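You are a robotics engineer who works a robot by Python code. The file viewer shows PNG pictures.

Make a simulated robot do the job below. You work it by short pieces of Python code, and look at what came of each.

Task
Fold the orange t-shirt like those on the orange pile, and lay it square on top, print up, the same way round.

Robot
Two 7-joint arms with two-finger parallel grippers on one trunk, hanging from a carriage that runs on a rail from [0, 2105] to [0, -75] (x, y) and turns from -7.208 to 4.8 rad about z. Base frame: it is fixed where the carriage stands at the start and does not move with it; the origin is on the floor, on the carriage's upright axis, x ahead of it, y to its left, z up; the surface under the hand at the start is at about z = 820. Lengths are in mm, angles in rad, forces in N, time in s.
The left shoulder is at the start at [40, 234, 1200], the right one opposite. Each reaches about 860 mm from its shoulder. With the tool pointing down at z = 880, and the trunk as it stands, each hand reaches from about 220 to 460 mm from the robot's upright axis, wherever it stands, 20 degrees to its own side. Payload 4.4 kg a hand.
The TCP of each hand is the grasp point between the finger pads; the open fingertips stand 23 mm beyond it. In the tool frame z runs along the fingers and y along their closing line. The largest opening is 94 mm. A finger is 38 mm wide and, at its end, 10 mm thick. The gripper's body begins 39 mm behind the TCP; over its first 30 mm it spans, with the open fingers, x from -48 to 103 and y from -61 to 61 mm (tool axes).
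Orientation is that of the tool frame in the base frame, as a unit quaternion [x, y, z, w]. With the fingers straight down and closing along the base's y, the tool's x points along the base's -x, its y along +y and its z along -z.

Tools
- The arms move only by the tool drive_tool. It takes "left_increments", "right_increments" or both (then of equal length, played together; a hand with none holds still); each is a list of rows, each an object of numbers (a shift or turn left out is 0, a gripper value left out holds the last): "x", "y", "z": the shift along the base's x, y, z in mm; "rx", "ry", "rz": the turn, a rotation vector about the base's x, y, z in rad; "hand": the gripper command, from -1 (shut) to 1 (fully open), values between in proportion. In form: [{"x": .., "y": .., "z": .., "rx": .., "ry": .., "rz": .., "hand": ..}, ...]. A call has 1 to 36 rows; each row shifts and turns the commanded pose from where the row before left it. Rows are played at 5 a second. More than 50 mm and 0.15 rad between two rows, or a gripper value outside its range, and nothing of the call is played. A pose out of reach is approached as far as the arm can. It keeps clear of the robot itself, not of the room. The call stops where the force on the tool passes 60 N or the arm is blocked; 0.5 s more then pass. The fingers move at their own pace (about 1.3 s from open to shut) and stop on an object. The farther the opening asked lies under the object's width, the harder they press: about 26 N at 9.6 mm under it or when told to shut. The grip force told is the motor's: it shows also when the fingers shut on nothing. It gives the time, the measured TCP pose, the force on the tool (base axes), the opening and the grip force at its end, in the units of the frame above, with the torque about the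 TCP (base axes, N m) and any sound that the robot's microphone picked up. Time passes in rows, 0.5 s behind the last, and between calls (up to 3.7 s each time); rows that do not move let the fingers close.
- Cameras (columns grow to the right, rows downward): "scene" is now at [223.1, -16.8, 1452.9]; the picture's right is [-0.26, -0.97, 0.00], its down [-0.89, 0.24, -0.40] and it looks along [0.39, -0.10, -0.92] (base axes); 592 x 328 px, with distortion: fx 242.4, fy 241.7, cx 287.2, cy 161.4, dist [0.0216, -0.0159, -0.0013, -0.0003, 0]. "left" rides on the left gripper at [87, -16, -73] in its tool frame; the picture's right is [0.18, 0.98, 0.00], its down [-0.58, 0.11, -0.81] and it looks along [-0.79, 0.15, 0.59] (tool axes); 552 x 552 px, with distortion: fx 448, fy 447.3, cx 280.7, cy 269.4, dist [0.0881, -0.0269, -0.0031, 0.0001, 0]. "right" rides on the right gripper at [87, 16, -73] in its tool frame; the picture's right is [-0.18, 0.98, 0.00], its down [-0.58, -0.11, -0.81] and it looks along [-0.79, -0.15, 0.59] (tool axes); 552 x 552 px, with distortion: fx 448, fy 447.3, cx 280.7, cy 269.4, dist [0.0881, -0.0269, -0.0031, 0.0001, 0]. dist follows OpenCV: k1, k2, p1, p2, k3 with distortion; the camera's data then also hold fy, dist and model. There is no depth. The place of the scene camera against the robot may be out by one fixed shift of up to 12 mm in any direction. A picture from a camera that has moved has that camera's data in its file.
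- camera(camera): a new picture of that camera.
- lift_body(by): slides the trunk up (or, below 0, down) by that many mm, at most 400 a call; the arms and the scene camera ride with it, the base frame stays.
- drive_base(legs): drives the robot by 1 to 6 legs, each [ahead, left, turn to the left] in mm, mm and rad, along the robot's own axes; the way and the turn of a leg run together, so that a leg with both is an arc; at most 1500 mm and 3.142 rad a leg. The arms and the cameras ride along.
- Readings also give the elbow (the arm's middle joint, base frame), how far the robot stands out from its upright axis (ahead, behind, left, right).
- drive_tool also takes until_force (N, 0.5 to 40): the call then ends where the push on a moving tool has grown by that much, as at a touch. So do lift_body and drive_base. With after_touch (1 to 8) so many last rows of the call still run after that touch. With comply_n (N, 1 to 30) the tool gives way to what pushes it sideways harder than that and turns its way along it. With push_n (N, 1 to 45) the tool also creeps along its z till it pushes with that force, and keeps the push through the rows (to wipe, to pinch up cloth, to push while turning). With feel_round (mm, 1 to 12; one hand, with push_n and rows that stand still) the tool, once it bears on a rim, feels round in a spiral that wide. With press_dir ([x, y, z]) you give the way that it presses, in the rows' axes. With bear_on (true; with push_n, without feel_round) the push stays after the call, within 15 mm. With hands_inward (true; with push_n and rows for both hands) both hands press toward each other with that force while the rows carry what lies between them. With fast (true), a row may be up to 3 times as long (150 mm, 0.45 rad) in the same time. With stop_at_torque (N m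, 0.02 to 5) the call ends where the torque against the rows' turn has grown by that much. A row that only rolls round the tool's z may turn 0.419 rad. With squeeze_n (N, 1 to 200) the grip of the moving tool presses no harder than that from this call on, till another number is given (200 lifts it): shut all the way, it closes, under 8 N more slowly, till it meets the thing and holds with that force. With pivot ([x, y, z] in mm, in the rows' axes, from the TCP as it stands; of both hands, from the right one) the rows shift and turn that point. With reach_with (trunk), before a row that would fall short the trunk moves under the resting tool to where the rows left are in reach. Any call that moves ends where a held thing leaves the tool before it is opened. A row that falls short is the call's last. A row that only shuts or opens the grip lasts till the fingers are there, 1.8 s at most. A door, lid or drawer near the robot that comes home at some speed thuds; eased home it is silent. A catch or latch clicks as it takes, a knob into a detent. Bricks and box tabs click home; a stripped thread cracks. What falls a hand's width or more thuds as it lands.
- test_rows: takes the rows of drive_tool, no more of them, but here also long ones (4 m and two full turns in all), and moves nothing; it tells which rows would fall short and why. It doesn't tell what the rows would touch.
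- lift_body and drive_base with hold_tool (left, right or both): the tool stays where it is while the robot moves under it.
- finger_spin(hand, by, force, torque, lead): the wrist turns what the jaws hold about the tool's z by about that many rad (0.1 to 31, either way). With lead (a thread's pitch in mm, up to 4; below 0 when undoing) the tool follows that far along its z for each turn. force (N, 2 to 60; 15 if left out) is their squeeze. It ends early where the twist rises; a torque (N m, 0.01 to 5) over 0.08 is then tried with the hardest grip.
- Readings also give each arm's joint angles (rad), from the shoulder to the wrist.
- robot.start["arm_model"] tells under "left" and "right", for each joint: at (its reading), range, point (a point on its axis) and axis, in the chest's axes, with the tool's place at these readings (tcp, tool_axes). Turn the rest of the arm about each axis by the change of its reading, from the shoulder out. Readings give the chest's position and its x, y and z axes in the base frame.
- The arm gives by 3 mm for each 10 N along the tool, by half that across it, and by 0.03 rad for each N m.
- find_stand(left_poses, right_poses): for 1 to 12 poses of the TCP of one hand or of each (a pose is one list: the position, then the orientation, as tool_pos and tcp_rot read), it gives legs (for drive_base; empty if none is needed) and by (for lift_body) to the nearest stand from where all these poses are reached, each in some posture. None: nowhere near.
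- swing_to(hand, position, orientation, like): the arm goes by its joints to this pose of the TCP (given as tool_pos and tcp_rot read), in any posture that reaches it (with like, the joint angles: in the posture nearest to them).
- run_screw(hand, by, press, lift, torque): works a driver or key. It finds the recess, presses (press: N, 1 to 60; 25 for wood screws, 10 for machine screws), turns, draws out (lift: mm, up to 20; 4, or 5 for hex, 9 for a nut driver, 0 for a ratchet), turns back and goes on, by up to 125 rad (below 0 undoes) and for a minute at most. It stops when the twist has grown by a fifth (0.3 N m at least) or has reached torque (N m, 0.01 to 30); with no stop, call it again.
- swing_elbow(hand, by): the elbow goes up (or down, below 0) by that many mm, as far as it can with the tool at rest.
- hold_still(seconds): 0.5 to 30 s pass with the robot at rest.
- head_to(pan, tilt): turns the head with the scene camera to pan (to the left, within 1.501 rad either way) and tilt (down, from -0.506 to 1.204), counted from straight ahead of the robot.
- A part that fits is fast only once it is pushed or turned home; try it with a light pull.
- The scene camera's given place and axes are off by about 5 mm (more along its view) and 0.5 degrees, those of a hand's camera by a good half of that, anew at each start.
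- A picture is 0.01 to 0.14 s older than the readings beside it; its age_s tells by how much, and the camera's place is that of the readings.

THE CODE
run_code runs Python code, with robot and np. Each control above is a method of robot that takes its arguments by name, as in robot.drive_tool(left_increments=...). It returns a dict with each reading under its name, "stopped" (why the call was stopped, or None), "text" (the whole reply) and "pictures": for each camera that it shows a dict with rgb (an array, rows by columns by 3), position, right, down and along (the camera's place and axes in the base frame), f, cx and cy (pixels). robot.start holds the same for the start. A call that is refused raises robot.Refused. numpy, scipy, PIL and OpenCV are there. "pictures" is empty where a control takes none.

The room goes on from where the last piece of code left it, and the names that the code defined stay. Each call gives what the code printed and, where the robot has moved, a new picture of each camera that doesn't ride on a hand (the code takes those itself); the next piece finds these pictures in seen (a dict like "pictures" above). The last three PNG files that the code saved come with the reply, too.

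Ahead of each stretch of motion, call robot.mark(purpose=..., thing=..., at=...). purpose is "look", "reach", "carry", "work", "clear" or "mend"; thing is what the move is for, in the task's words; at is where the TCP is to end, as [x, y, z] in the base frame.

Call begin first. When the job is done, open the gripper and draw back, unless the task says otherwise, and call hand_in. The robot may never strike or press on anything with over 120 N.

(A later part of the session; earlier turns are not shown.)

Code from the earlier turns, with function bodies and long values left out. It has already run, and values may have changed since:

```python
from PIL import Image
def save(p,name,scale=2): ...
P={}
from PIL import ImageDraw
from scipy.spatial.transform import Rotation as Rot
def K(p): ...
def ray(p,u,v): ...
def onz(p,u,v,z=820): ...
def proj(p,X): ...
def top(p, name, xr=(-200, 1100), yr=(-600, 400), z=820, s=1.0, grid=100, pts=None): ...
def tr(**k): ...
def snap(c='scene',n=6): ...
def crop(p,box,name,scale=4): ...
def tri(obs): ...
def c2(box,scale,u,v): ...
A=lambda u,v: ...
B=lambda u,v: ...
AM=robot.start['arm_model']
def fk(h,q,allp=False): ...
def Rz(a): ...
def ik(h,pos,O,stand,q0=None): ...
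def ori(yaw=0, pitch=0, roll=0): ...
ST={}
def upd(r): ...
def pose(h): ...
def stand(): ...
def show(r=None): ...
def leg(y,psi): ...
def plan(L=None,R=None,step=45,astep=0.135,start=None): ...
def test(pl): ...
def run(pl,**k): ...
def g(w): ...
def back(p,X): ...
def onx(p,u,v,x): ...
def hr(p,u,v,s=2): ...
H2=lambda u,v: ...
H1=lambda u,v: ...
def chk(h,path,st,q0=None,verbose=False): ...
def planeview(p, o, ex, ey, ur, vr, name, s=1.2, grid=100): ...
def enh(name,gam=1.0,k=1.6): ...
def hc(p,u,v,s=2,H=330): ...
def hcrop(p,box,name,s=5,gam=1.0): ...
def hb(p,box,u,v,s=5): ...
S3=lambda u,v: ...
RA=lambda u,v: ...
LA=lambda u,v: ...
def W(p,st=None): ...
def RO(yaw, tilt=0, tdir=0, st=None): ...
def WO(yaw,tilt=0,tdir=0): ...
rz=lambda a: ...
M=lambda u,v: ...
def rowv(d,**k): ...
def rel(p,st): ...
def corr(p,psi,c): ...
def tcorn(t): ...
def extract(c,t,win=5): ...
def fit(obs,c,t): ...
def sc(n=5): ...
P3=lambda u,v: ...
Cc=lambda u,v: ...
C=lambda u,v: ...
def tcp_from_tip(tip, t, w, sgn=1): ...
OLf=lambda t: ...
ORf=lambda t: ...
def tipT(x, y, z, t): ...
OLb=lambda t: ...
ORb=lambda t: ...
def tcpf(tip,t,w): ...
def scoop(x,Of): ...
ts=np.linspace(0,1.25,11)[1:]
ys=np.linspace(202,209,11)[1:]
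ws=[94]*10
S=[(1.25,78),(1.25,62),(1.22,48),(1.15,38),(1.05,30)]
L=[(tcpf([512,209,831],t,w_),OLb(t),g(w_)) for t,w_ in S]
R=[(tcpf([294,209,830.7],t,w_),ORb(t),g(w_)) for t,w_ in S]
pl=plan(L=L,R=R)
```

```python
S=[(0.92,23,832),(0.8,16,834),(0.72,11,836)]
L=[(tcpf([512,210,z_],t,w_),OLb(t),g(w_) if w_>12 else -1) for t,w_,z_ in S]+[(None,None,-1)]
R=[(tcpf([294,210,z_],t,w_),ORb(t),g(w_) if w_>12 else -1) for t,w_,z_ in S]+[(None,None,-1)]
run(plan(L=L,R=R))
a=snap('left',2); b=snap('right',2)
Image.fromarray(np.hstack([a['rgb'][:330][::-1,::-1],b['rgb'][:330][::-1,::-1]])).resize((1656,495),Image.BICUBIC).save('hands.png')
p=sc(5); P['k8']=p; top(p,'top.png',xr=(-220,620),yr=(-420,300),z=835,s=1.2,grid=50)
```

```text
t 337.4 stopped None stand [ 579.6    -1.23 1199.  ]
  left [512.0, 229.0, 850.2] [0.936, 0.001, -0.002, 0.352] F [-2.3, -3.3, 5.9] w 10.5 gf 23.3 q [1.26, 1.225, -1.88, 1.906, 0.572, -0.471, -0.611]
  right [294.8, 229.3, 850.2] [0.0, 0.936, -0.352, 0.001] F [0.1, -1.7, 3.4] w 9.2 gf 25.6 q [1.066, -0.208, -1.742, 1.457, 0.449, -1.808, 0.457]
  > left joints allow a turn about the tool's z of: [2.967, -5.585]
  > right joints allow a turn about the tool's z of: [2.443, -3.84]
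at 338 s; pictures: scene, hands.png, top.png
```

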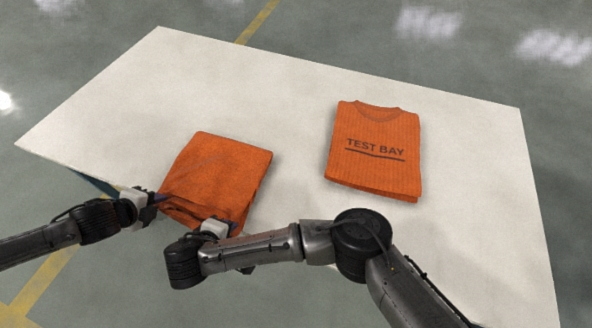

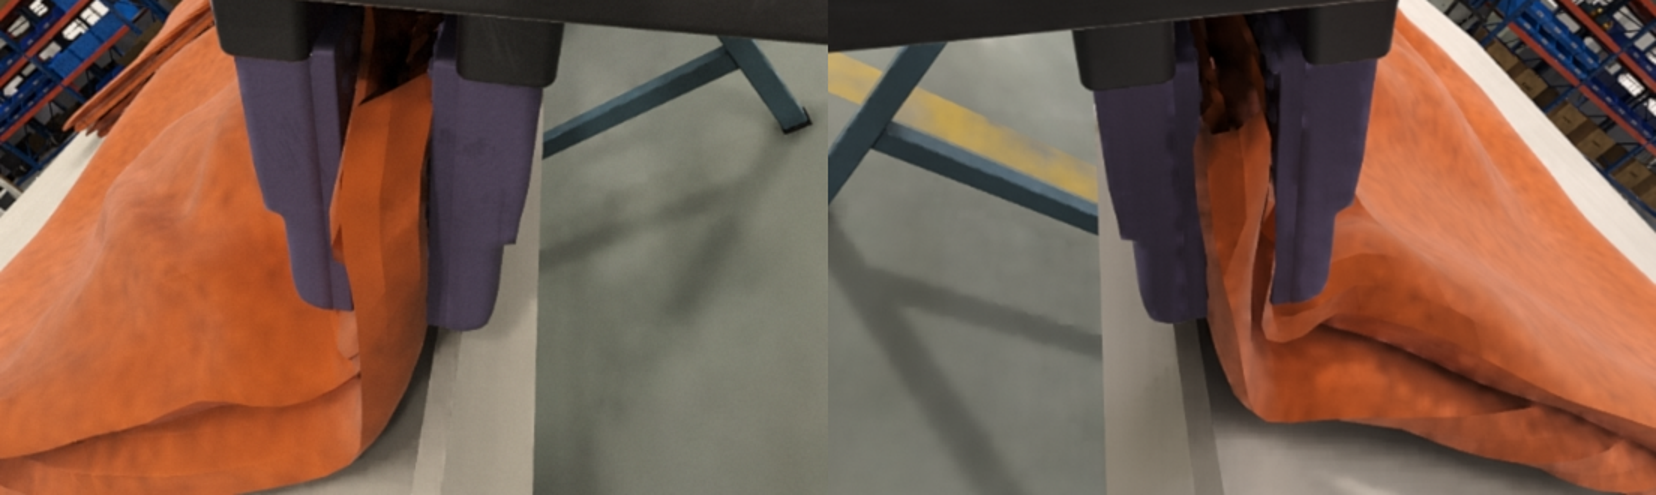

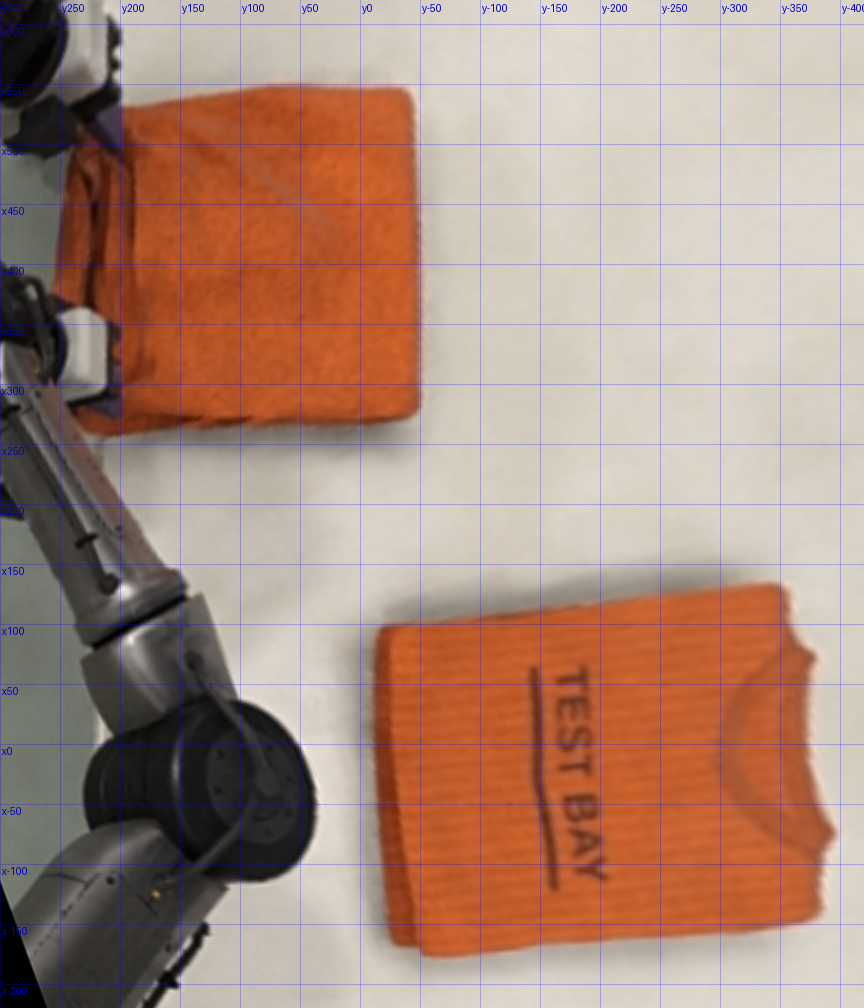

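```python
PA=0.097; U=np.array([np.sin(PA),-np.cos(PA),0]); V=np.array([np.cos(PA),np.sin(PA),0]); B0=np.array([-36,-25,0.])
def pp(side,s,z,t,lat=0):
    # fingertips at s along the pile's axis from its near edge; t>0: fingers lean back toward the fold
    O=Rz(PA)@WO(-3.14 if side>0 else 0,t,1.57)
    tip=B0+s*U+(side*108.7+lat)*V+[0,0,z]
    return tip-23*O[:,2],O
robot.mark(purpose="carry",thing="folded orange t-shirt",at=pp(1,260,868,0.6)[0].round().tolist())
L=[(tipT(512,205,880,0.55),OLb(0.55),-1),(tipT(512,160,985,0.3),OLb(0.3),-1),(tipT(512,80,1075,0.1),OLb(0.1),-1),(tipT(505,20,1150,0),OLb(0),-1),(tipT(470,10,1165,0),OLb(0),-1,3),pp(1,-5,1165,0.05,lat=40)+(-1,),pp(1,-5,1165,0.05)+(-1,3)]
R=[(tipT(294.6,205,880,0.55),ORb(0.55),-1),(tipT(294.6,160,985,0.3),ORb(0.3),-1),(tipT(294.6,80,1075,0.1),ORb(0.1),-1),(tipT(287.6,20,1150,0),ORb(0),-1),(tipT(252.6,10,1165,0),ORb(0),-1,3),pp(-1,-5,1165,0.05,lat=40)+(-1,),pp(-1,-5,1165,0.05)+(-1,3)]
pl=plan(L=L,R=R,step=28,astep=0.1)
ok=test(pl)
st=(290,-1.47,1199)
chk('left',[pp(1,-5,1165,0.05),pp(1,260,868,0.6)],st,verbose=True); chk('right',[pp(-1,-5,1165,0.05),pp(-1,260,868,0.6)],st,verbose=True)
```

```text
35 rows: every row is in reach
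    left [  72.  -11. 1188.] [ 2.1   0.44 -1.6   2.23  2.13 -1.43  0.17] 0 0.0
    left [  99. -286.  887.] [ 1.37 -0.02 -1.83  0.6   2.01 -1.76 -0.97] 0 0.0
    right [-145.  -32. 1188.] [ 1.53  0.74 -0.95  2.39  2.07 -1.98  0.19] 0 0.0
    right [-118. -307.  887.] [ 1.24  0.32 -1.42  0.87  1.62 -1.91 -0.98] 0 0.0
at 338 s; pictures: scene
```

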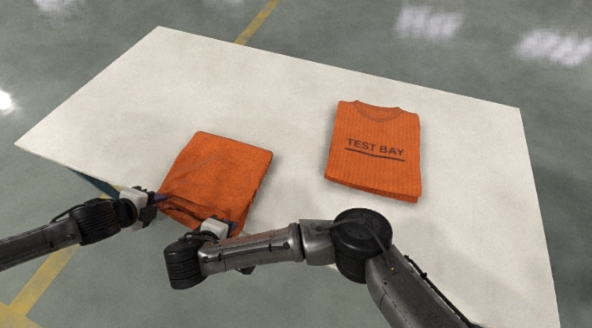

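```python
r=run(plan(L=L[:4],R=R[:4],step=28,astep=0.1))
p=sc(1); save(p,'scene.png',2)
a=snap('left',1); b=snap('right',1)
Image.fromarray(np.hstack([a['rgb'][:330][::-1,::-1],b['rgb'][:330][::-1,::-1]])).resize((1656,495),Image.BICUBIC).save('hands.png')
```

```text
t 341.3 stopped None stand [ 580.5    -1.23 1199.1 ]
  left [503.9, 21.9, 1170.9] [1.0, 0.0, -0.001, -0.002] F [-1.2, -0.1, -0.9] w 9.7 gf 21.8 q [1.862, 0.431, -1.827, 0.78, 1.852, -1.672, -1.585]
  right [285.9, 21.1, 1170.9] [-0.005, 1.0, -0.002, -0.001] F [0.8, -1.2, 0.4] w 8.6 gf 24.5 q [1.663, -0.173, -1.208, 0.73, 1.365, -1.869, -0.353]
  > left joints allow a turn about the tool's z of: [1.396, -4.712]
  > right joints allow a turn about the tool's z of: [3.316, -2.618]
at 343 s; pictures: scene, scene.png, hands.png
```

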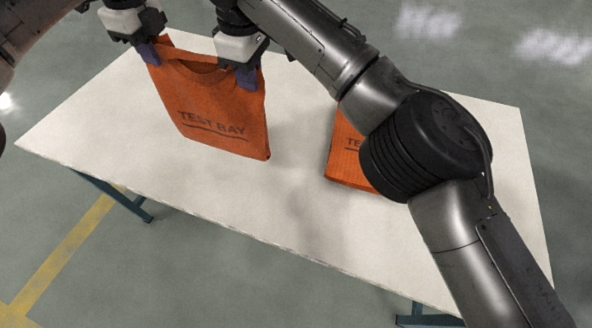

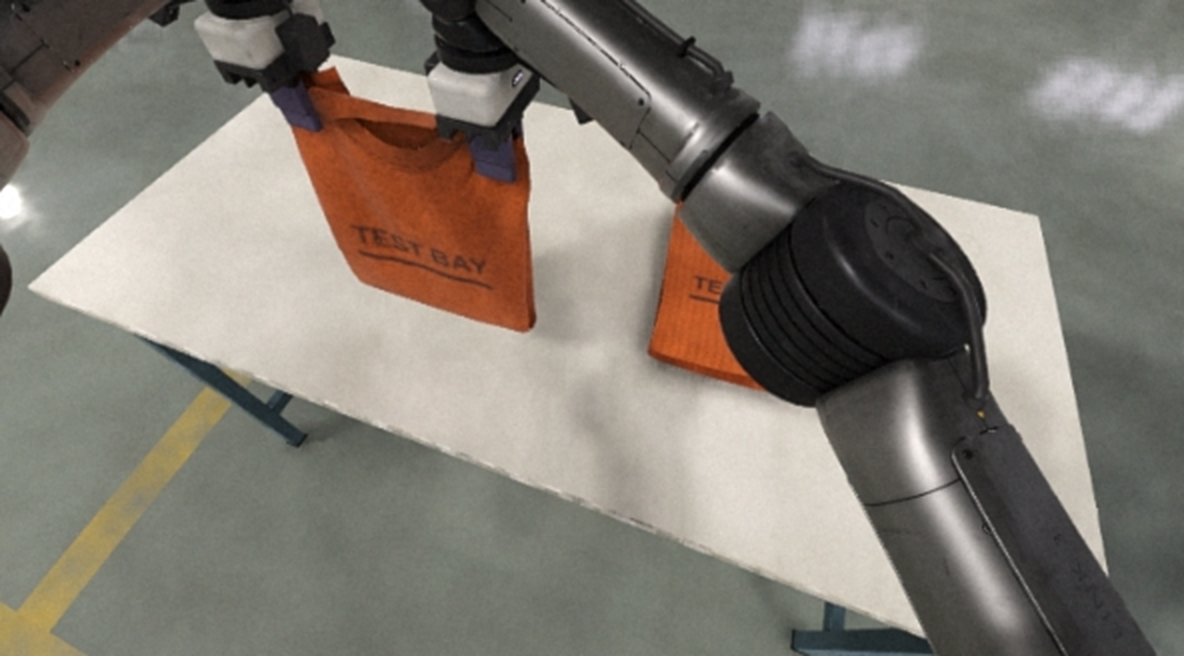

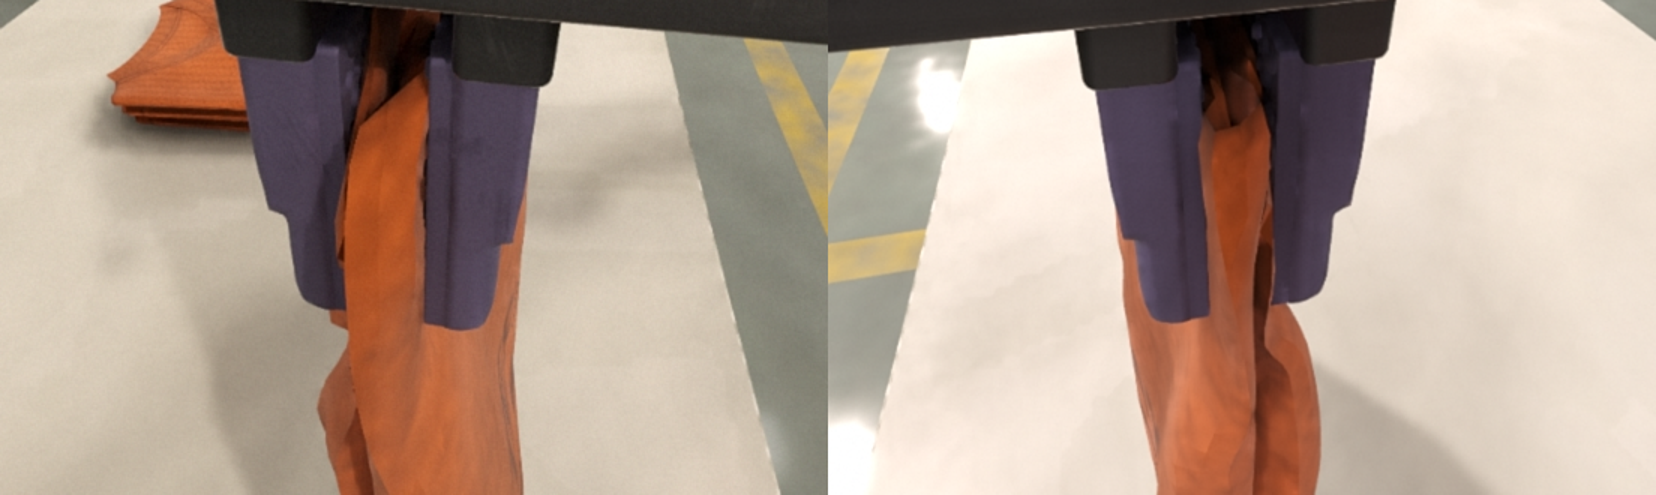

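```python
import inspect
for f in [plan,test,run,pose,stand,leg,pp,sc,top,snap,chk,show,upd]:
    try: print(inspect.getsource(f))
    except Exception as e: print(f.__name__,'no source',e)
print(len(L),len(R))
for a,b in zip(L,R): print(np.round(a[0],1),np.round(b[0],1),a[2:],b[2:])
print(pose('left')[0],pose('right')[0],stand())
p=sc('now')
```

```text
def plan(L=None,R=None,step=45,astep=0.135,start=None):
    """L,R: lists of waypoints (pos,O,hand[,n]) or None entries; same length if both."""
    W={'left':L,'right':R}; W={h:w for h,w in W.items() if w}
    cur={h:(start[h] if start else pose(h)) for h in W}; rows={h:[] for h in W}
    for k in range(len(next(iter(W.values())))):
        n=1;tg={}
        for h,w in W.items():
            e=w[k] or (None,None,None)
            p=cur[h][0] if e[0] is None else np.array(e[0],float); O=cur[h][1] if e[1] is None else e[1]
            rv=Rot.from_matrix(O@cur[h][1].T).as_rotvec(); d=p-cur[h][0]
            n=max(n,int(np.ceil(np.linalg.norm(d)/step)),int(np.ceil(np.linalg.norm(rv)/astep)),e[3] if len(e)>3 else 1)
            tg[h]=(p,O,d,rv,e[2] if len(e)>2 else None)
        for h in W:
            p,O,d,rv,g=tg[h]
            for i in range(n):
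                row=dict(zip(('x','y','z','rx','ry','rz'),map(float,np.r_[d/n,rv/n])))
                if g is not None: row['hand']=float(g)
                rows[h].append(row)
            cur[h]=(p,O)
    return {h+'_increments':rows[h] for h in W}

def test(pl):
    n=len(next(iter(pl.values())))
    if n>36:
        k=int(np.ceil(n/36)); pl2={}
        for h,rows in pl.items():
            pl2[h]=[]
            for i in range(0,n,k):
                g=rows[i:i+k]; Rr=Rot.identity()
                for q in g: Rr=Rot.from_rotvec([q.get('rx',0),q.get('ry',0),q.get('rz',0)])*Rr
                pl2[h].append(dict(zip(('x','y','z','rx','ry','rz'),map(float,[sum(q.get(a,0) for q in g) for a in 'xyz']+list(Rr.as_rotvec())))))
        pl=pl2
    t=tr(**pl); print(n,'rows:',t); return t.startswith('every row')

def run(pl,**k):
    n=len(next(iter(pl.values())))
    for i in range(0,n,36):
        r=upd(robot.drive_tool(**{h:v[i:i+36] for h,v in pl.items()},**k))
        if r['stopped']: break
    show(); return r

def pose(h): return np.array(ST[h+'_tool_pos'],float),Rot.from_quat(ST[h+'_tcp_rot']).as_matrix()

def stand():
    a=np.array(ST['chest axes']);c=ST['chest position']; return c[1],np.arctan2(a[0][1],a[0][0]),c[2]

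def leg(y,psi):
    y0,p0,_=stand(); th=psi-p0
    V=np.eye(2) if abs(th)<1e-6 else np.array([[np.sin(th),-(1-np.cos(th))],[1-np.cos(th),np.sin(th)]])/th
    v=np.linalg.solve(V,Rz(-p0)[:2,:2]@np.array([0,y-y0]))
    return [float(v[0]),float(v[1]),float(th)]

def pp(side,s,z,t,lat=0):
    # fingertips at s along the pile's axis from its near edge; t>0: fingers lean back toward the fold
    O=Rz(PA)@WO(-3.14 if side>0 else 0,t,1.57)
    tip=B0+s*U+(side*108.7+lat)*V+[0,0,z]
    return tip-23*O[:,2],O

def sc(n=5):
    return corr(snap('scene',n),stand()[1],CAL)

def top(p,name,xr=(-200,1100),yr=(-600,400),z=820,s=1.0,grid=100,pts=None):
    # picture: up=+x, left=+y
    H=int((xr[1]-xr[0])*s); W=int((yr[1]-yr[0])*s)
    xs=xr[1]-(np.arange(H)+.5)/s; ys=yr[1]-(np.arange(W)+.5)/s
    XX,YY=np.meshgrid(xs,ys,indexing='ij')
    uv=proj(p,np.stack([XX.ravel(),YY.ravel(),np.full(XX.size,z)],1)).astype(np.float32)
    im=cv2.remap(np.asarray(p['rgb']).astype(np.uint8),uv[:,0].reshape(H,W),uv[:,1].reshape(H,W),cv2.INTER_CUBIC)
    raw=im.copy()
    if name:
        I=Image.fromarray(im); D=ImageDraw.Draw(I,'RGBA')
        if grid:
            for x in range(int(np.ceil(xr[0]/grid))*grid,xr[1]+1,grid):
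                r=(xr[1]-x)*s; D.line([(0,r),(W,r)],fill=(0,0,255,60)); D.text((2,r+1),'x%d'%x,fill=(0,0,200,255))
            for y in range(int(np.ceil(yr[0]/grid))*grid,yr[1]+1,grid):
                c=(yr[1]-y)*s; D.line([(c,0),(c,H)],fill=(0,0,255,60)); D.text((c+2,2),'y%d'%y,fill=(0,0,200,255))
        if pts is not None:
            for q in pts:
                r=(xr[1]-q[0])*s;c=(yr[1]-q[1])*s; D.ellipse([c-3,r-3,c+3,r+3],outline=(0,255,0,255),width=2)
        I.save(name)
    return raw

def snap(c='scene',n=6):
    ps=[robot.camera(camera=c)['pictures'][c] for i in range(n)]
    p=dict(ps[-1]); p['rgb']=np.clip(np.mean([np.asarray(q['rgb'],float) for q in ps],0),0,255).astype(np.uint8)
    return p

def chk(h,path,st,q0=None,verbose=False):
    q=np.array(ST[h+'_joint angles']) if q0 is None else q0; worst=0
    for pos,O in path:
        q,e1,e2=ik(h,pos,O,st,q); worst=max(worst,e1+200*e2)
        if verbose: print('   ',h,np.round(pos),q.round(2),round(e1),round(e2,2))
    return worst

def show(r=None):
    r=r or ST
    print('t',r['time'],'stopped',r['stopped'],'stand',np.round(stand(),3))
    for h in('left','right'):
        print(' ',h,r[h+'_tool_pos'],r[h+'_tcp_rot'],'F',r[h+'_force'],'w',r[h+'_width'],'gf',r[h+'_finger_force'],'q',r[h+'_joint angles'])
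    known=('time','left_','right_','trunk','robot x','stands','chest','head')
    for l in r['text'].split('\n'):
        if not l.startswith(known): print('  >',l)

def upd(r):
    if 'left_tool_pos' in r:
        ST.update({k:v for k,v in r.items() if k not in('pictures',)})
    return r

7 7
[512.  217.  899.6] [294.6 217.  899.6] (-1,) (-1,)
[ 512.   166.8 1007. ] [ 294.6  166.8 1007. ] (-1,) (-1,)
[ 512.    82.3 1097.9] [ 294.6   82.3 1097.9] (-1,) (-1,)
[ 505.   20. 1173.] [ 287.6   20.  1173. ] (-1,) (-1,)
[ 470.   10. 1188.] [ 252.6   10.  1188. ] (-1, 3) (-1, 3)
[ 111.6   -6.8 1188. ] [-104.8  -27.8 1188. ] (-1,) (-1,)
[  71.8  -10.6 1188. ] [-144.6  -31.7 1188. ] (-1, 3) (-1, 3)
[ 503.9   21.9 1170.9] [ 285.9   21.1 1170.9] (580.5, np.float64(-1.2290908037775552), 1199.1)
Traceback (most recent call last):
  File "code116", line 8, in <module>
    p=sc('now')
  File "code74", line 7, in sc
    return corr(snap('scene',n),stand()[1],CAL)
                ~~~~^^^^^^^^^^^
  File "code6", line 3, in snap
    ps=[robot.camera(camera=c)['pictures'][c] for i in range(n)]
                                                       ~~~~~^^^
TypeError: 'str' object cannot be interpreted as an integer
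at 343 s; pictures: none, as the robot has not moved
```

```python
p=sc(5)
save(p['rgb'],'now.png') if False else Image.fromarray(p['rgb']).resize((1184,656),Image.LANCZOS).save('now.png')
pl=plan(L=L[4:],R=R[4:],step=28,astep=0.1); test(pl)
print(ST['text'])
for st in [(580.5,-1.229,1199),(290,-1.47,1199),(250,-1.47,1199),(200,-1.47,1199)]:
    print(st)
    for h,s in(('left',1),('right',-1)):
        path=[pp(s,-5,1165,0.05),pp(s,-5,1116,0.05),pp(s,60,1095,0.2),pp(s,150,1040,0.35),pp(s,220,960,0.5),pp(s,260,868,0.6)]
        print(h,chk(h,path,st,verbose=True))
```

```text
19 rows: every row is in reach
time: 341.3
left_tool_pos: [503.9, 21.9, 1170.9]
left_tcp_rot: [1.0, 0.0, -0.001, -0.002]
left_force: [-1.2, -0.1, -0.9]
left_ft_torque: [-0.03, -0.18, 0.0]
left_width: 9.7
left_finger_force: 21.8
left_joint angles: [1.862, 0.431, -1.827, 0.78, 1.852, -1.672, -1.585]
left_elbow: [470.0, 344.0, 1293.0]
right_tool_pos: [285.9, 21.1, 1170.9]
right_tcp_rot: [-0.005, 1.0, -0.002, -0.001]
right_force: [0.8, -1.2, 0.4]
right_ft_torque: [0.07, 0.12, -0.1]
right_width: 8.6
right_finger_force: 24.5
right_joint angles: [1.663, -0.173, -1.208, 0.73, 1.365, -1.869, -0.353]
right_elbow: [1.0, 155.0, 1244.0]
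left joints allow a turn about the tool's z of: [1.396, -4.712]
right joints allow a turn about the tool's z of: [3.316, -2.618]
trunk travel left (down, up): [-336.0, 434.0]
robot x, y, heading: [1.9, 581.1, -1.222]
stands out: [750.0, 90.0, 440.0, 300.0]
chest position: [-0.2, 580.5, 1199.1]
chest axes: [[0.3351, -0.9422, -0.0002], [0.9422, 0.3351, 0.0], [0.0001, -0.0002, 1.0]]
head pan, tilt: [0.0, 1.002]
(580.5, -1.229, 1199)
    left [  72.  -11. 1188.] [ 1.91 -0.24 -1.74  0.72  2.01 -1.69 -0.86] 0 0.0
    left [  72.  -11. 1139.] [ 1.84 -0.21 -1.78  0.81  1.98 -1.61 -0.82] 0 0.0
    left [  78.  -79. 1118.] [ 1.7  -0.37 -1.57  0.36  1.74 -1.71 -1.07] 32 0.13
    left [  87. -172. 1062.] [ 1.6  -0.37 -1.57  0.27  1.69 -1.53 -1.15] 96 0.39
    left [  95. -244.  980.] [ 1.49 -0.37 -1.57  0.22  1.64 -1.36 -1.2 ] 155 0.62
    left [  99. -286.  887.] [ 1.38 -0.37 -1.57  0.19  1.58 -1.22 -1.22] 199 0.76
left 351.4486454483632
    right [-145.  -32. 1188.] [ 1.65  0.93 -1.25  1.62  1.68 -1.98 -0.6 ] 0 0.0
    right [-145.  -32. 1139.] [ 1.57  0.96 -1.28  1.67  1.64 -1.89 -0.6 ] 0 0.0
    right [-138. -100. 1118.] [ 1.57  0.78 -1.32  1.25  1.63 -1.95 -0.83] 0 0.0
    right [-129. -193. 1062.] [ 1.58  0.31 -1.43  0.18  1.47 -1.92 -1.45] 9 0.04
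    right [-122. -265.  980.] [ 1.48  0.31 -1.46  0.18  1.5  -1.72 -1.45] 70 0.28
    right [-118. -307.  887.] [ 1.37  0.31 -1.5   0.18  1.55 -1.53 -1.46] 112 0.45
right 202.55656143007877
(290, -1.47, 1199)
    left [  72.  -11. 1188.] [ 2.35  0.4  -1.86  2.23  2.26 -1.22  0.01] 0 0.0
    left [  72.  -11. 1139.] [ 2.29  0.37 -1.93  2.28  2.13 -1.12  0.07] 0 0.0
    left [  78.  -79. 1118.] [ 2.13  0.38 -1.97  2.04  2.2  -1.23 -0.17] 0 0.0
    left [  87. -172. 1062.] [ 1.92  0.31 -2.01  1.65  2.23 -1.37 -0.45] 0 0.0
    left [  95. -244.  980.] [ 1.69  0.17 -2.04  1.19  2.26 -1.53 -0.72] 0 0.0
    left [  99. -286.  887.] [ 1.43 -0.04 -2.07  0.6   2.24 -1.69 -1.01] 0 0.0
left 0.014749054412711498
    right [-145.  -32. 1188.] [ 1.64  0.79 -1.07  2.39  2.07 -1.89  0.14] 0 0.0
    right [-145.  -32. 1139.] [ 1.54  0.82 -1.13  2.46  1.94 -1.84  0.12] 0 0.0
    right [-138. -100. 1118.] [ 1.46  0.78 -1.19  2.19  1.89 -1.89 -0.1 ] 0 0.0
    right [-129. -193. 1062.] [ 1.39  0.68 -1.28  1.8   1.8  -1.92 -0.39] 0 0.0
    right [-122. -265.  980.] [ 1.32  0.52 -1.36  1.35  1.72 -1.93 -0.68] 0 0.0
    right [-118. -307.  887.] [ 1.25  0.32 -1.44  0.87  1.64 -1.9  -0.98] 0 0.0
right 0.007730310121241209
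(250, -1.47, 1199)
    left [  72.  -11. 1188.] [ 2.44  0.4  -1.86  2.33  2.31 -1.14  0.06] 0 0.0
    left [  72.  -11. 1139.] [ 2.38  0.34 -1.94  2.39  2.18 -1.03  0.14] 0 0.0
    left [  78.  -79. 1118.] [ 2.21  0.37 -2.    2.17  2.23 -1.15 -0.1 ] 0 0.0
    left [  87. -172. 1062.] [ 1.99  0.33 -2.06  1.81  2.25 -1.28 -0.38] 0 0.0
    left [  95. -244.  980.] [ 1.75  0.23 -2.09  1.4   2.28 -1.42 -0.64] 0 0.0
    left [  99. -286.  887.] [ 1.52  0.08 -2.12  0.96  2.28 -1.53 -0.86] 0 0.0
left 0.014011466813014026
    right [-145.  -32. 1188.] [ 1.68  0.78 -1.06  2.48  2.16 -1.84  0.25] 3 0.01
    right [-145.  -32. 1139.] [ 1.43  0.72 -0.98  2.48  2.04 -1.94  0.28] 18 0.06
    right [-138. -100. 1118.] [ 1.33  0.75 -1.02  2.32  1.92 -1.97  0.06] 0 0.0
    right [-129. -193. 1062.] [ 1.28  0.69 -1.15  1.95  1.79 -1.98 -0.26] 0 0.0
    right [-122. -265.  980.] [ 1.22  0.57 -1.24  1.54  1.69 -1.98 -0.55] 0 0.0
    right [-118. -307.  887.] [ 1.16  0.42 -1.33  1.14  1.6  -1.93 -0.82] 0 0.0
right 30.2250447117533
(200, -1.47, 1199)
    left [  72.  -11. 1188.] [ 2.57  0.37 -1.85  2.44  2.42 -1.03  0.1 ] 0 0.0
    left [  72.  -11. 1139.] [ 2.66  0.21 -2.07  2.48  2.44 -0.78 -0.  ] 6 0.02
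    left [  78.  -79. 1118.] [ 2.46  0.27 -2.18  2.31  2.42 -0.89 -0.19] 0 0.0
    left [  87. -172. 1062.] [ 2.19  0.26 -2.26  1.99  2.42 -1.04 -0.43] 0 0.0
    left [  95. -244.  980.] [ 1.92  0.2  -2.3   1.62  2.45 -1.2  -0.65] 0 0.0
    left [  99. -286.  887.] [ 1.66  0.11 -2.32  1.26  2.45 -1.31 -0.82] 0 0.0
left 10.237159101566888
    right [-145.  -32. 1188.] [ 1.65  0.66 -0.95  2.48  2.31 -1.88  0.43] 31 0.09
    right [-145.  -32. 1139.] [ 1.42  0.6  -0.93  2.48  2.18 -1.98  0.45] 47 0.16
    right [-138. -100. 1118.] [ 1.28  0.71 -0.93  2.47  2.   -1.98  0.25] 0 0.0
    right [-129. -193. 1062.] [ 1.21  0.71 -1.09  2.12  1.83 -1.98 -0.11] 0 0.0
    right [-122. -265.  980.] [ 1.14  0.62 -1.18  1.75  1.71 -1.98 -0.4 ] 0 0.0
    right [-118. -307.  887.] [ 1.08  0.51 -1.27  1.4   1.61 -1.93 -0.65] 0 0.0
right 78.36028658132663
at 343 s; pictures: scene, now.png
```

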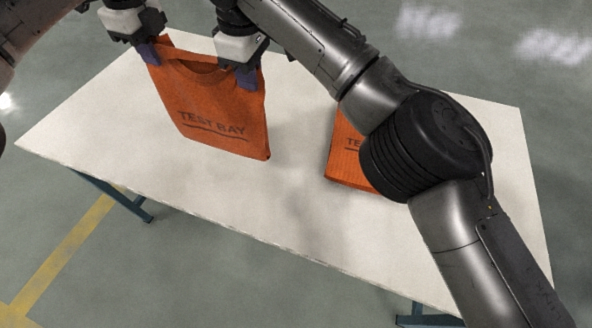

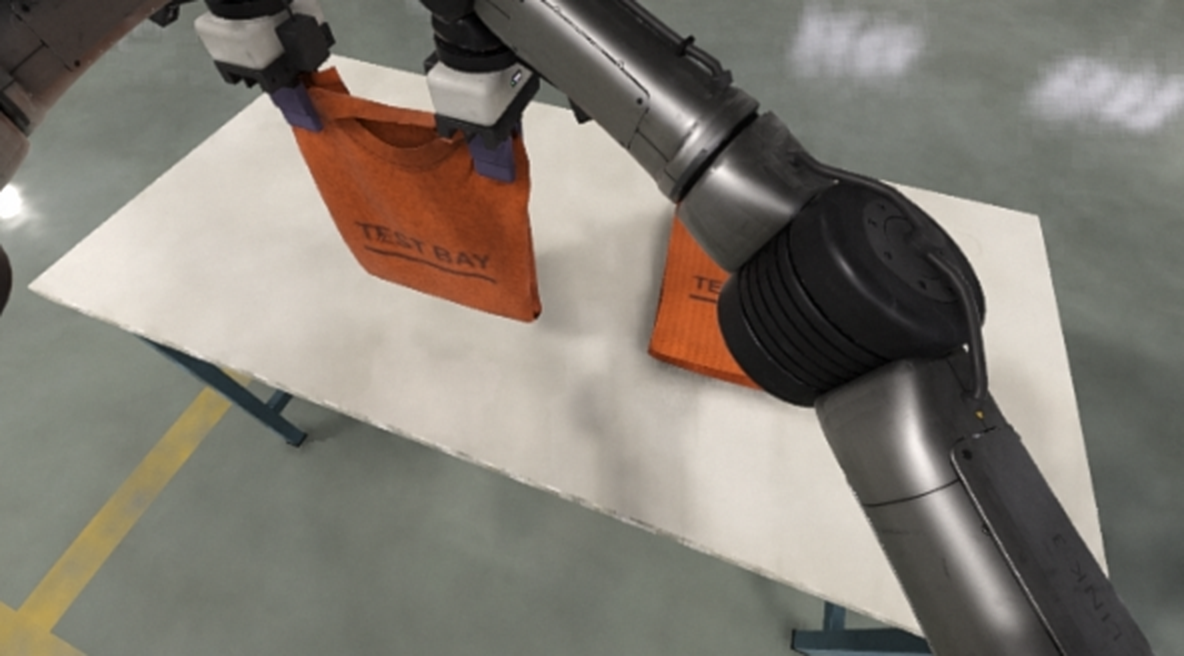

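```python
robot.mark(purpose='carry',thing='orange t-shirt',at=[float(v) for v in pp(1,260,868,0.6)[0]])
r=run(pl)
```

```text
t 347.2 stopped None stand [ 580.4    -1.23 1198.8 ]
  left [71.9, -11.1, 1187.6] [0.999, 0.047, 0.001, -0.025] F [0.1, 0.7, 0.1] w 9.7 gf 20.6 q [1.908, -0.244, -1.749, 0.719, 2.007, -1.689, -0.864]
  right [-144.2, -31.4, 1188.4] [-0.045, 0.999, 0.029, -0.001] F [2.1, 0.7, -1.3] w 8.6 gf 23.7 q [1.831, 0.944, -1.52, 1.613, 1.787, -1.859, -0.614]
  > left joints allow a turn about the tool's z of: [2.094, -4.014]
  > right joints allow a turn about the tool's z of: [3.665, -2.269]
at 347 s; pictures: scene
```

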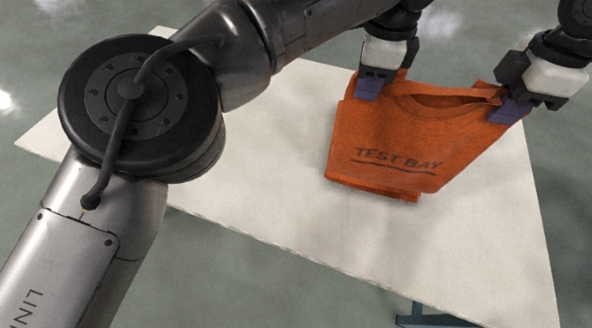

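```python
p=sc(6)
im=np.asarray(p['rgb'])
def drawpts(p,pts,box,k,name,col=(0,255,0)):
    x0,y0,x1,y1=box
    I=Image.fromarray(np.asarray(p['rgb'])[y0:y1,x0:x1]).resize(((x1-x0)*k,(y1-y0)*k),Image.BICUBIC); D=ImageDraw.Draw(I)
    if len(pts):
        uv=proj(p,np.array(pts,float))
        for u,v in uv:
            a=(u+.5-x0)*k;b=(v+.5-y0)*k; D.ellipse([a-3,b-3,a+3,b+3],outline=col)
    I.save(name)
pts=[(96,-16,856),(-172,-43,856),(96,-16,820),(-172,-43,820)]
for s in(1,-1):
    q=B0+(-5)*U+s*137*V+[0,0,905]; pts.append(q)
drawpts(p,pts,(300,40,560,230),4,'a.png')
pl_=snap('left',3);pr_=snap('right',3)
Image.fromarray(np.hstack([pl_['rgb'][::-1,::-1],pr_['rgb'][::-1,::-1]])).save('b.png')
print(p['position'])
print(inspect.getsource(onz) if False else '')
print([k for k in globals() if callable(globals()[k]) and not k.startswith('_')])
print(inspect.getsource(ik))
```

```text
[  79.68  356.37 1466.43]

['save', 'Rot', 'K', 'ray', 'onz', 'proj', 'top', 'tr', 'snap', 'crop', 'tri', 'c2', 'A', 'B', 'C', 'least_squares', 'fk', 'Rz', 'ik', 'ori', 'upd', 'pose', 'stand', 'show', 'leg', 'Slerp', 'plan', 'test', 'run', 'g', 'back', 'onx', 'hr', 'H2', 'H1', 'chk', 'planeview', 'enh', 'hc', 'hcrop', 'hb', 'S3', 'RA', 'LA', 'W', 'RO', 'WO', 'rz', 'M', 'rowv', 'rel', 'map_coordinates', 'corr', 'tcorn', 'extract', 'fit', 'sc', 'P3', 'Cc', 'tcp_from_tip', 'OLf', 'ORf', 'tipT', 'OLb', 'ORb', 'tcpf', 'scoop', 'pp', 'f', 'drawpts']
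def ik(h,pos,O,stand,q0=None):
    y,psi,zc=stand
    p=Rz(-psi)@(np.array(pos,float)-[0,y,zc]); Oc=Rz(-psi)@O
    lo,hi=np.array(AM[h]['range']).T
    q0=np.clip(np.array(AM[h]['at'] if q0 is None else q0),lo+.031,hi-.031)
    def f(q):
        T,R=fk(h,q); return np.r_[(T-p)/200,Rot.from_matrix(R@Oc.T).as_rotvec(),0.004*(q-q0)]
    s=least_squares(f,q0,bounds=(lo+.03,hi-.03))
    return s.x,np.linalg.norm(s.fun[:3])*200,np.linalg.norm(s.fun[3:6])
at 348 s; pictures: a.png, b.png
```

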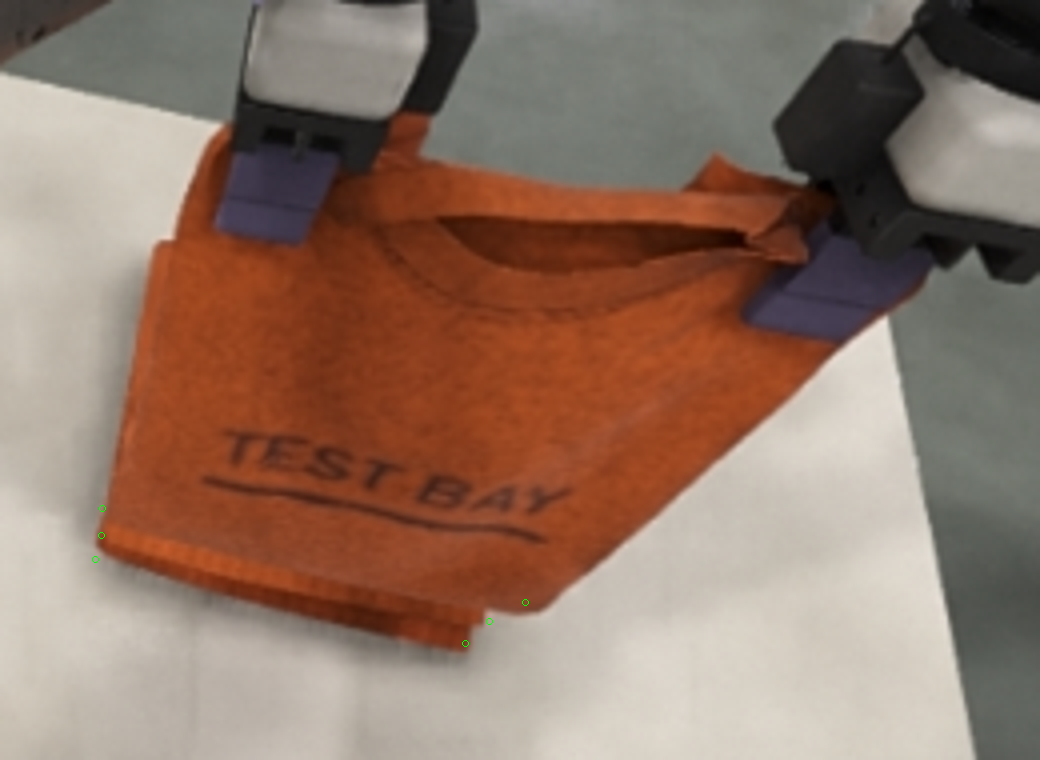

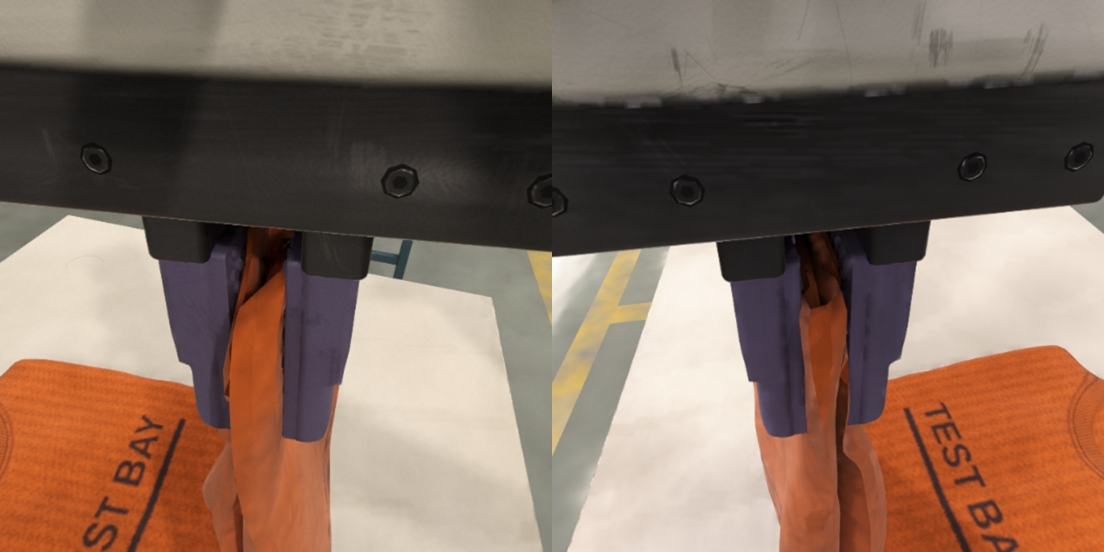

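```python
def joints(h,q,st):
    m=AM[h]; R=np.eye(3); t=np.zeros(3); out=[]
    for i in range(7):
        pt=np.array(m['point'][i],float); ax=np.array(m['axis'][i],float)
        out.append(R@pt+t)
        Ri=Rot.from_rotvec(ax*(q[i]-m['at'][i])).as_matrix()
        t=R@(pt-Ri@pt)+t; R=R@Ri
    out.append(R@np.array(m['tcp'])+t)
    return np.array([Rz(st[1])@o+[0,st[0],st[2]] for o in out])
cam=np.array(p['position']); y0,ps0,z0=stand()
cl=Rz(-ps0)@(cam-[0,y0,z0]); print('cam local',cl)
for st,zt in[((290,-1.47,1199),1165),((290,-1.47,1199),1120),((300,-1.47,1199),1120),((300,-1.40,1199),1120)]:
    print(st,zt,'cam',np.round(Rz(st[1])@cl+[0,st[0],st[2]]))
    for h,s in(('left',1),('right',-1)):
        q,e1,e2=ik(h,*pp(s,-5,zt,0.05),st,np.array(ST[h+'_joint angles']))
        print(h,q.round(2),round(e1)); print(joints(h,q,st)[3:].round().tolist())
```

```text
cam local [237.78   0.   267.63]
(290, -1.47, 1199) 1165 cam [  24.   53. 1467.]
left [ 2.22  0.43 -1.72  2.23  2.18 -1.33  0.1 ] 0
[[393.0, 5.0, 1410.0], [288.0, -21.0, 1401.0], [73.0, -19.0, 1350.0], [72.0, -16.0, 1295.0], [72.0, -11.0, 1188.0]]
right [ 1.97  0.86 -1.46  2.39  2.11 -1.66  0.  ] 0
[[-468.0, -43.0, 1307.0], [-363.0, -61.0, 1330.0], [-144.0, -40.0, 1350.0], [-144.0, -37.0, 1295.0], [-145.0, -32.0, 1188.0]]
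(290, -1.47, 1199) 1120 cam [  24.   53. 1467.]
left [ 2.13  0.42 -1.76  2.28  2.05 -1.28  0.16] 0
[[390.0, -16.0, 1383.0], [284.0, -36.0, 1367.0], [73.0, -19.0, 1305.0], [72.0, -16.0, 1250.0], [72.0, -11.0, 1143.0]]
right [ 1.87  0.87 -1.49  2.45  1.98 -1.62  0.03] 0
[[-470.0, -51.0, 1279.0], [-363.0, -67.0, 1295.0], [-144.0, -40.0, 1305.0], [-144.0, -37.0, 1250.0], [-145.0, -32.0, 1143.0]]
(300, -1.47, 1199) 1120 cam [  24.   63. 1467.]
left [ 2.12  0.42 -1.77  2.25  2.05 -1.29  0.14] 0
[[391.0, -8.0, 1380.0], [285.0, -30.0, 1364.0], [73.0, -19.0, 1305.0], [72.0, -16.0, 1250.0], [72.0, -11.0, 1143.0]]
right [ 1.86  0.87 -1.49  2.42  1.97 -1.63  0.  ] 0
[[-470.0, -42.0, 1276.0], [-364.0, -61.0, 1293.0], [-144.0, -40.0, 1305.0], [-144.0, -37.0, 1250.0], [-145.0, -32.0, 1143.0]]
(300, -1.4, 1199) 1120 cam [  40.   66. 1467.]
left [ 2.1   0.35 -1.75  2.2   2.05 -1.3   0.09] 0
[[390.0, 8.0, 1379.0], [286.0, -20.0, 1363.0], [73.0, -19.0, 1305.0], [72.0, -16.0, 1250.0], [72.0, -11.0, 1143.0]]
right [ 1.88  0.96 -1.49  2.47  1.99 -1.63  0.04] 0
[[-469.0, -54.0, 1274.0], [-363.0, -69.0, 1291.0], [-144.0, -40.0, 1305.0], [-144.0, -37.0, 1250.0], [-145.0, -32.0, 1143.0]]
at 348 s; pictures: none, as the robot has not moved
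```

```python
p_far0=p
for uv in[(326,170),(435,193)]:
    d=ray(p,*uv) if False else None
pl=plan(L=[(*pp(1,-5,1136,0.05,lat=2),-1,2)],R=[(*pp(-1,-5,1136,0.05,lat=2),-1,2)],step=28,astep=0.1)
if test(pl): r=run(pl)
p_far=sc(6)
pts=[(96,-16,856),(-172,-43,856)]+[B0+(-5)*U+s*137*V+[0,0,876] for s in(1,-1)]
drawpts(p_far,pts,(300,60,520,230),5,'a.png')
```

```text
2 rows: every row is in reach
t 348.5 stopped None stand [ 580.5    -1.23 1198.  ]
  left [73.8, -10.3, 1159.5] [0.998, 0.051, -0.001, -0.027] F [0.1, -0.1, -0.4] w 9.7 gf 21.2 q [1.869, -0.218, -1.756, 0.782, 1.986, -1.648, -0.829]
  right [-142.9, -31.5, 1158.9] [-0.049, 0.999, 0.023, -0.001] F [0.8, 0.5, 1.0] w 8.6 gf 24.0 q [1.806, 0.963, -1.559, 1.651, 1.759, -1.789, -0.614]
  > left joints allow a turn about the tool's z of: [2.094, -4.014]
  > right joints allow a turn about the tool's z of: [3.665, -2.269]
at 349 s; pictures: scene, a.png
```

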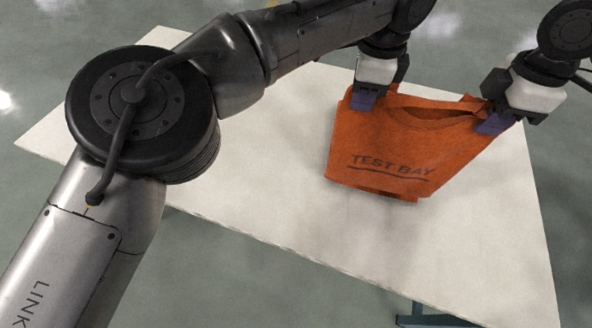

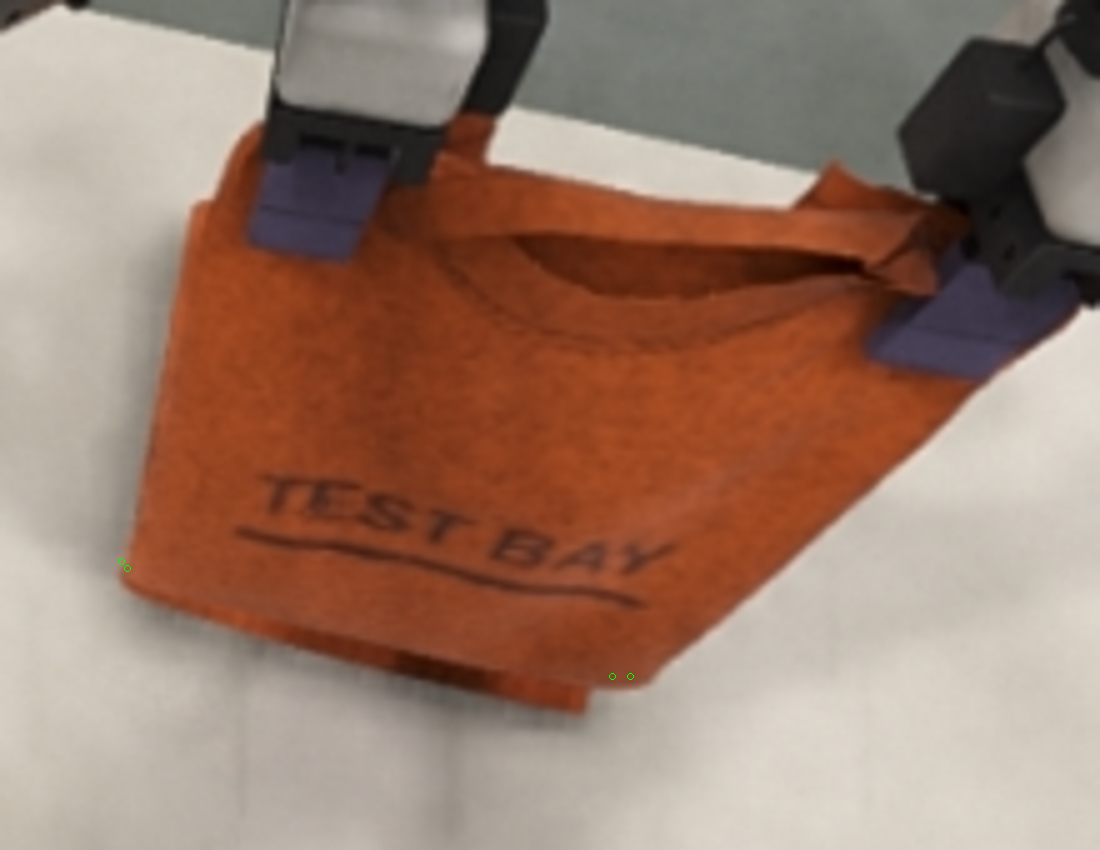

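```python
upd(robot.head_to(pan=0,tilt=1.18))
upd(robot.drive_base(legs=[leg(295,-1.47)],hold_tool='both')); show()
p_near=sc(6)
drawpts(p_near,pts,(150,100,450,328),4,'a.png')
```

```text
t 356.3 stopped None stand [ 305.     -1.48 1199.1 ]
  left [69.8, -1.3, 1159.0] [0.999, 0.044, -0.002, -0.025] F [-1.2, 0.6, 0.2] w 9.7 gf 21.2 q [2.136, 0.433, -1.726, 2.253, 2.087, -1.321, 0.138]
  right [-147.2, -20.3, 1158.8] [-0.044, 0.999, 0.023, -0.001] F [0.8, 0.2, 0.2] w 8.6 gf 23.4 q [1.89, 0.866, -1.466, 2.419, 2.016, -1.641, 0.01]
at 357 s; pictures: scene, a.png
```

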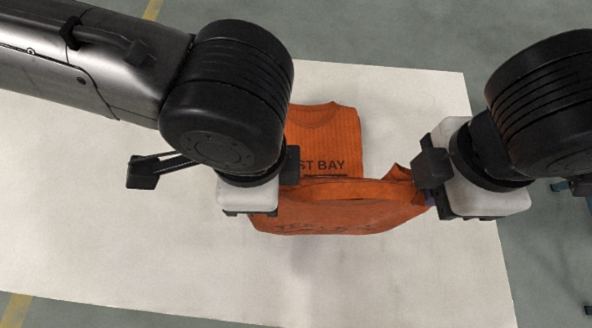

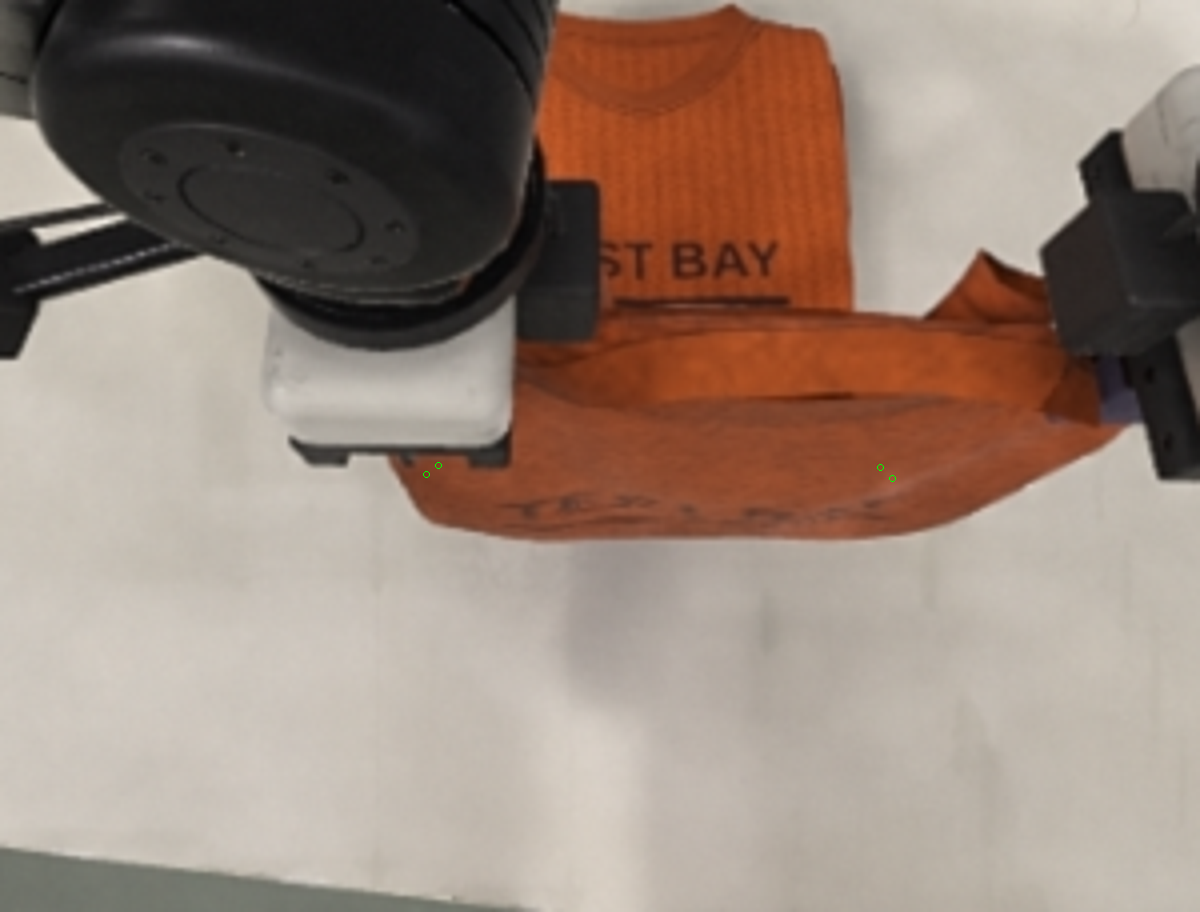

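```python
pile=[(96,-16,856),(-172,-43,856),(131.5,-328,856),(-140,-369,856),(73,-371,843),(-72,-387,843)]
top(p_near,'a.png',xr=(-260,220),yr=(-450,80),z=856,s=1.8,grid=50,pts=pile)
path=[(-4,1127,0.05),(3,1116,0.07),(22,1103,0.13),(60,1076,0.24),(120,1023,0.38),(180,964,0.50),(228,911,0.58),(250,886,0.6)]
L=[(*pp(1,s,z,t,lat=2),-1) for s,z,t in path];R=[(*pp(-1,s,z,t,lat=2),-1) for s,z,t in path]
L2=L+[(*pp(1,262,868,0.6,lat=2),-1)];R2=R+[(*pp(-1,262,868,0.6,lat=2),-1)]
test(plan(L=L2,R=R2,step=22,astep=0.06))
for h,w in(('left',L2),('right',R2)): chk(h,[e[:2] for e in w],stand(),verbose=True)
```

```text
22 rows: every row is in reach
    left [  74.  -11. 1150.] [ 2.12  0.44 -1.75  2.24  2.06 -1.32  0.13] 0 0.0
    left [  75.  -19. 1139.] [ 2.09  0.44 -1.77  2.22  2.04 -1.31  0.11] 0 0.0
    left [  77.  -39. 1126.] [ 2.04  0.44 -1.79  2.15  2.06 -1.33  0.03] 0 0.0
    left [  81.  -79. 1098.] [ 1.94  0.43 -1.83  1.99  2.08 -1.38 -0.12] 0 0.0
    left [  87. -142. 1044.] [ 1.78  0.37 -1.87  1.71  2.11 -1.45 -0.35] 0 0.0
    left [  93. -204.  984.] [ 1.63  0.26 -1.89  1.34  2.13 -1.56 -0.58] 0 0.0
    left [  97. -254.  930.] [ 1.5   0.11 -1.91  0.92  2.14 -1.67 -0.81] 0 0.0
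    left [ 100. -276.  905.] [ 1.43  0.   -1.93  0.63  2.12 -1.74 -0.96] 0 0.0
    left [ 101. -288.  887.] [ 1.36 -0.12 -1.95  0.35  2.1  -1.8  -1.11] 0 0.0
    right [-142.  -32. 1150.] [ 1.86  0.85 -1.49  2.39  1.98 -1.64 -0.02] 0 0.0
    right [-142.  -40. 1139.] [ 1.84  0.85 -1.5   2.37  1.95 -1.63 -0.04] 0 0.0
    right [-140.  -60. 1126.] [ 1.79  0.84 -1.53  2.29  1.95 -1.64 -0.11] 0 0.0
    right [-136. -100. 1098.] [ 1.72  0.79 -1.58  2.12  1.95 -1.66 -0.24] 0 0.0
    right [-130. -163. 1044.] [ 1.61  0.7  -1.63  1.83  1.93 -1.69 -0.44] 0 0.0
    right [-124. -225.  984.] [ 1.51  0.56 -1.67  1.46  1.92 -1.74 -0.66] 0 0.0
    right [-119. -275.  930.] [ 1.42  0.39 -1.7   1.08  1.9  -1.79 -0.88] 0 0.0
    right [-117. -297.  905.] [ 1.38  0.29 -1.72  0.85  1.88 -1.81 -1.01] 0 0.0
    right [-116. -309.  887.] [ 1.36  0.22 -1.73  0.69  1.87 -1.81 -1.1 ] 0 0.0
at 357 s; pictures: scene, a.png
```

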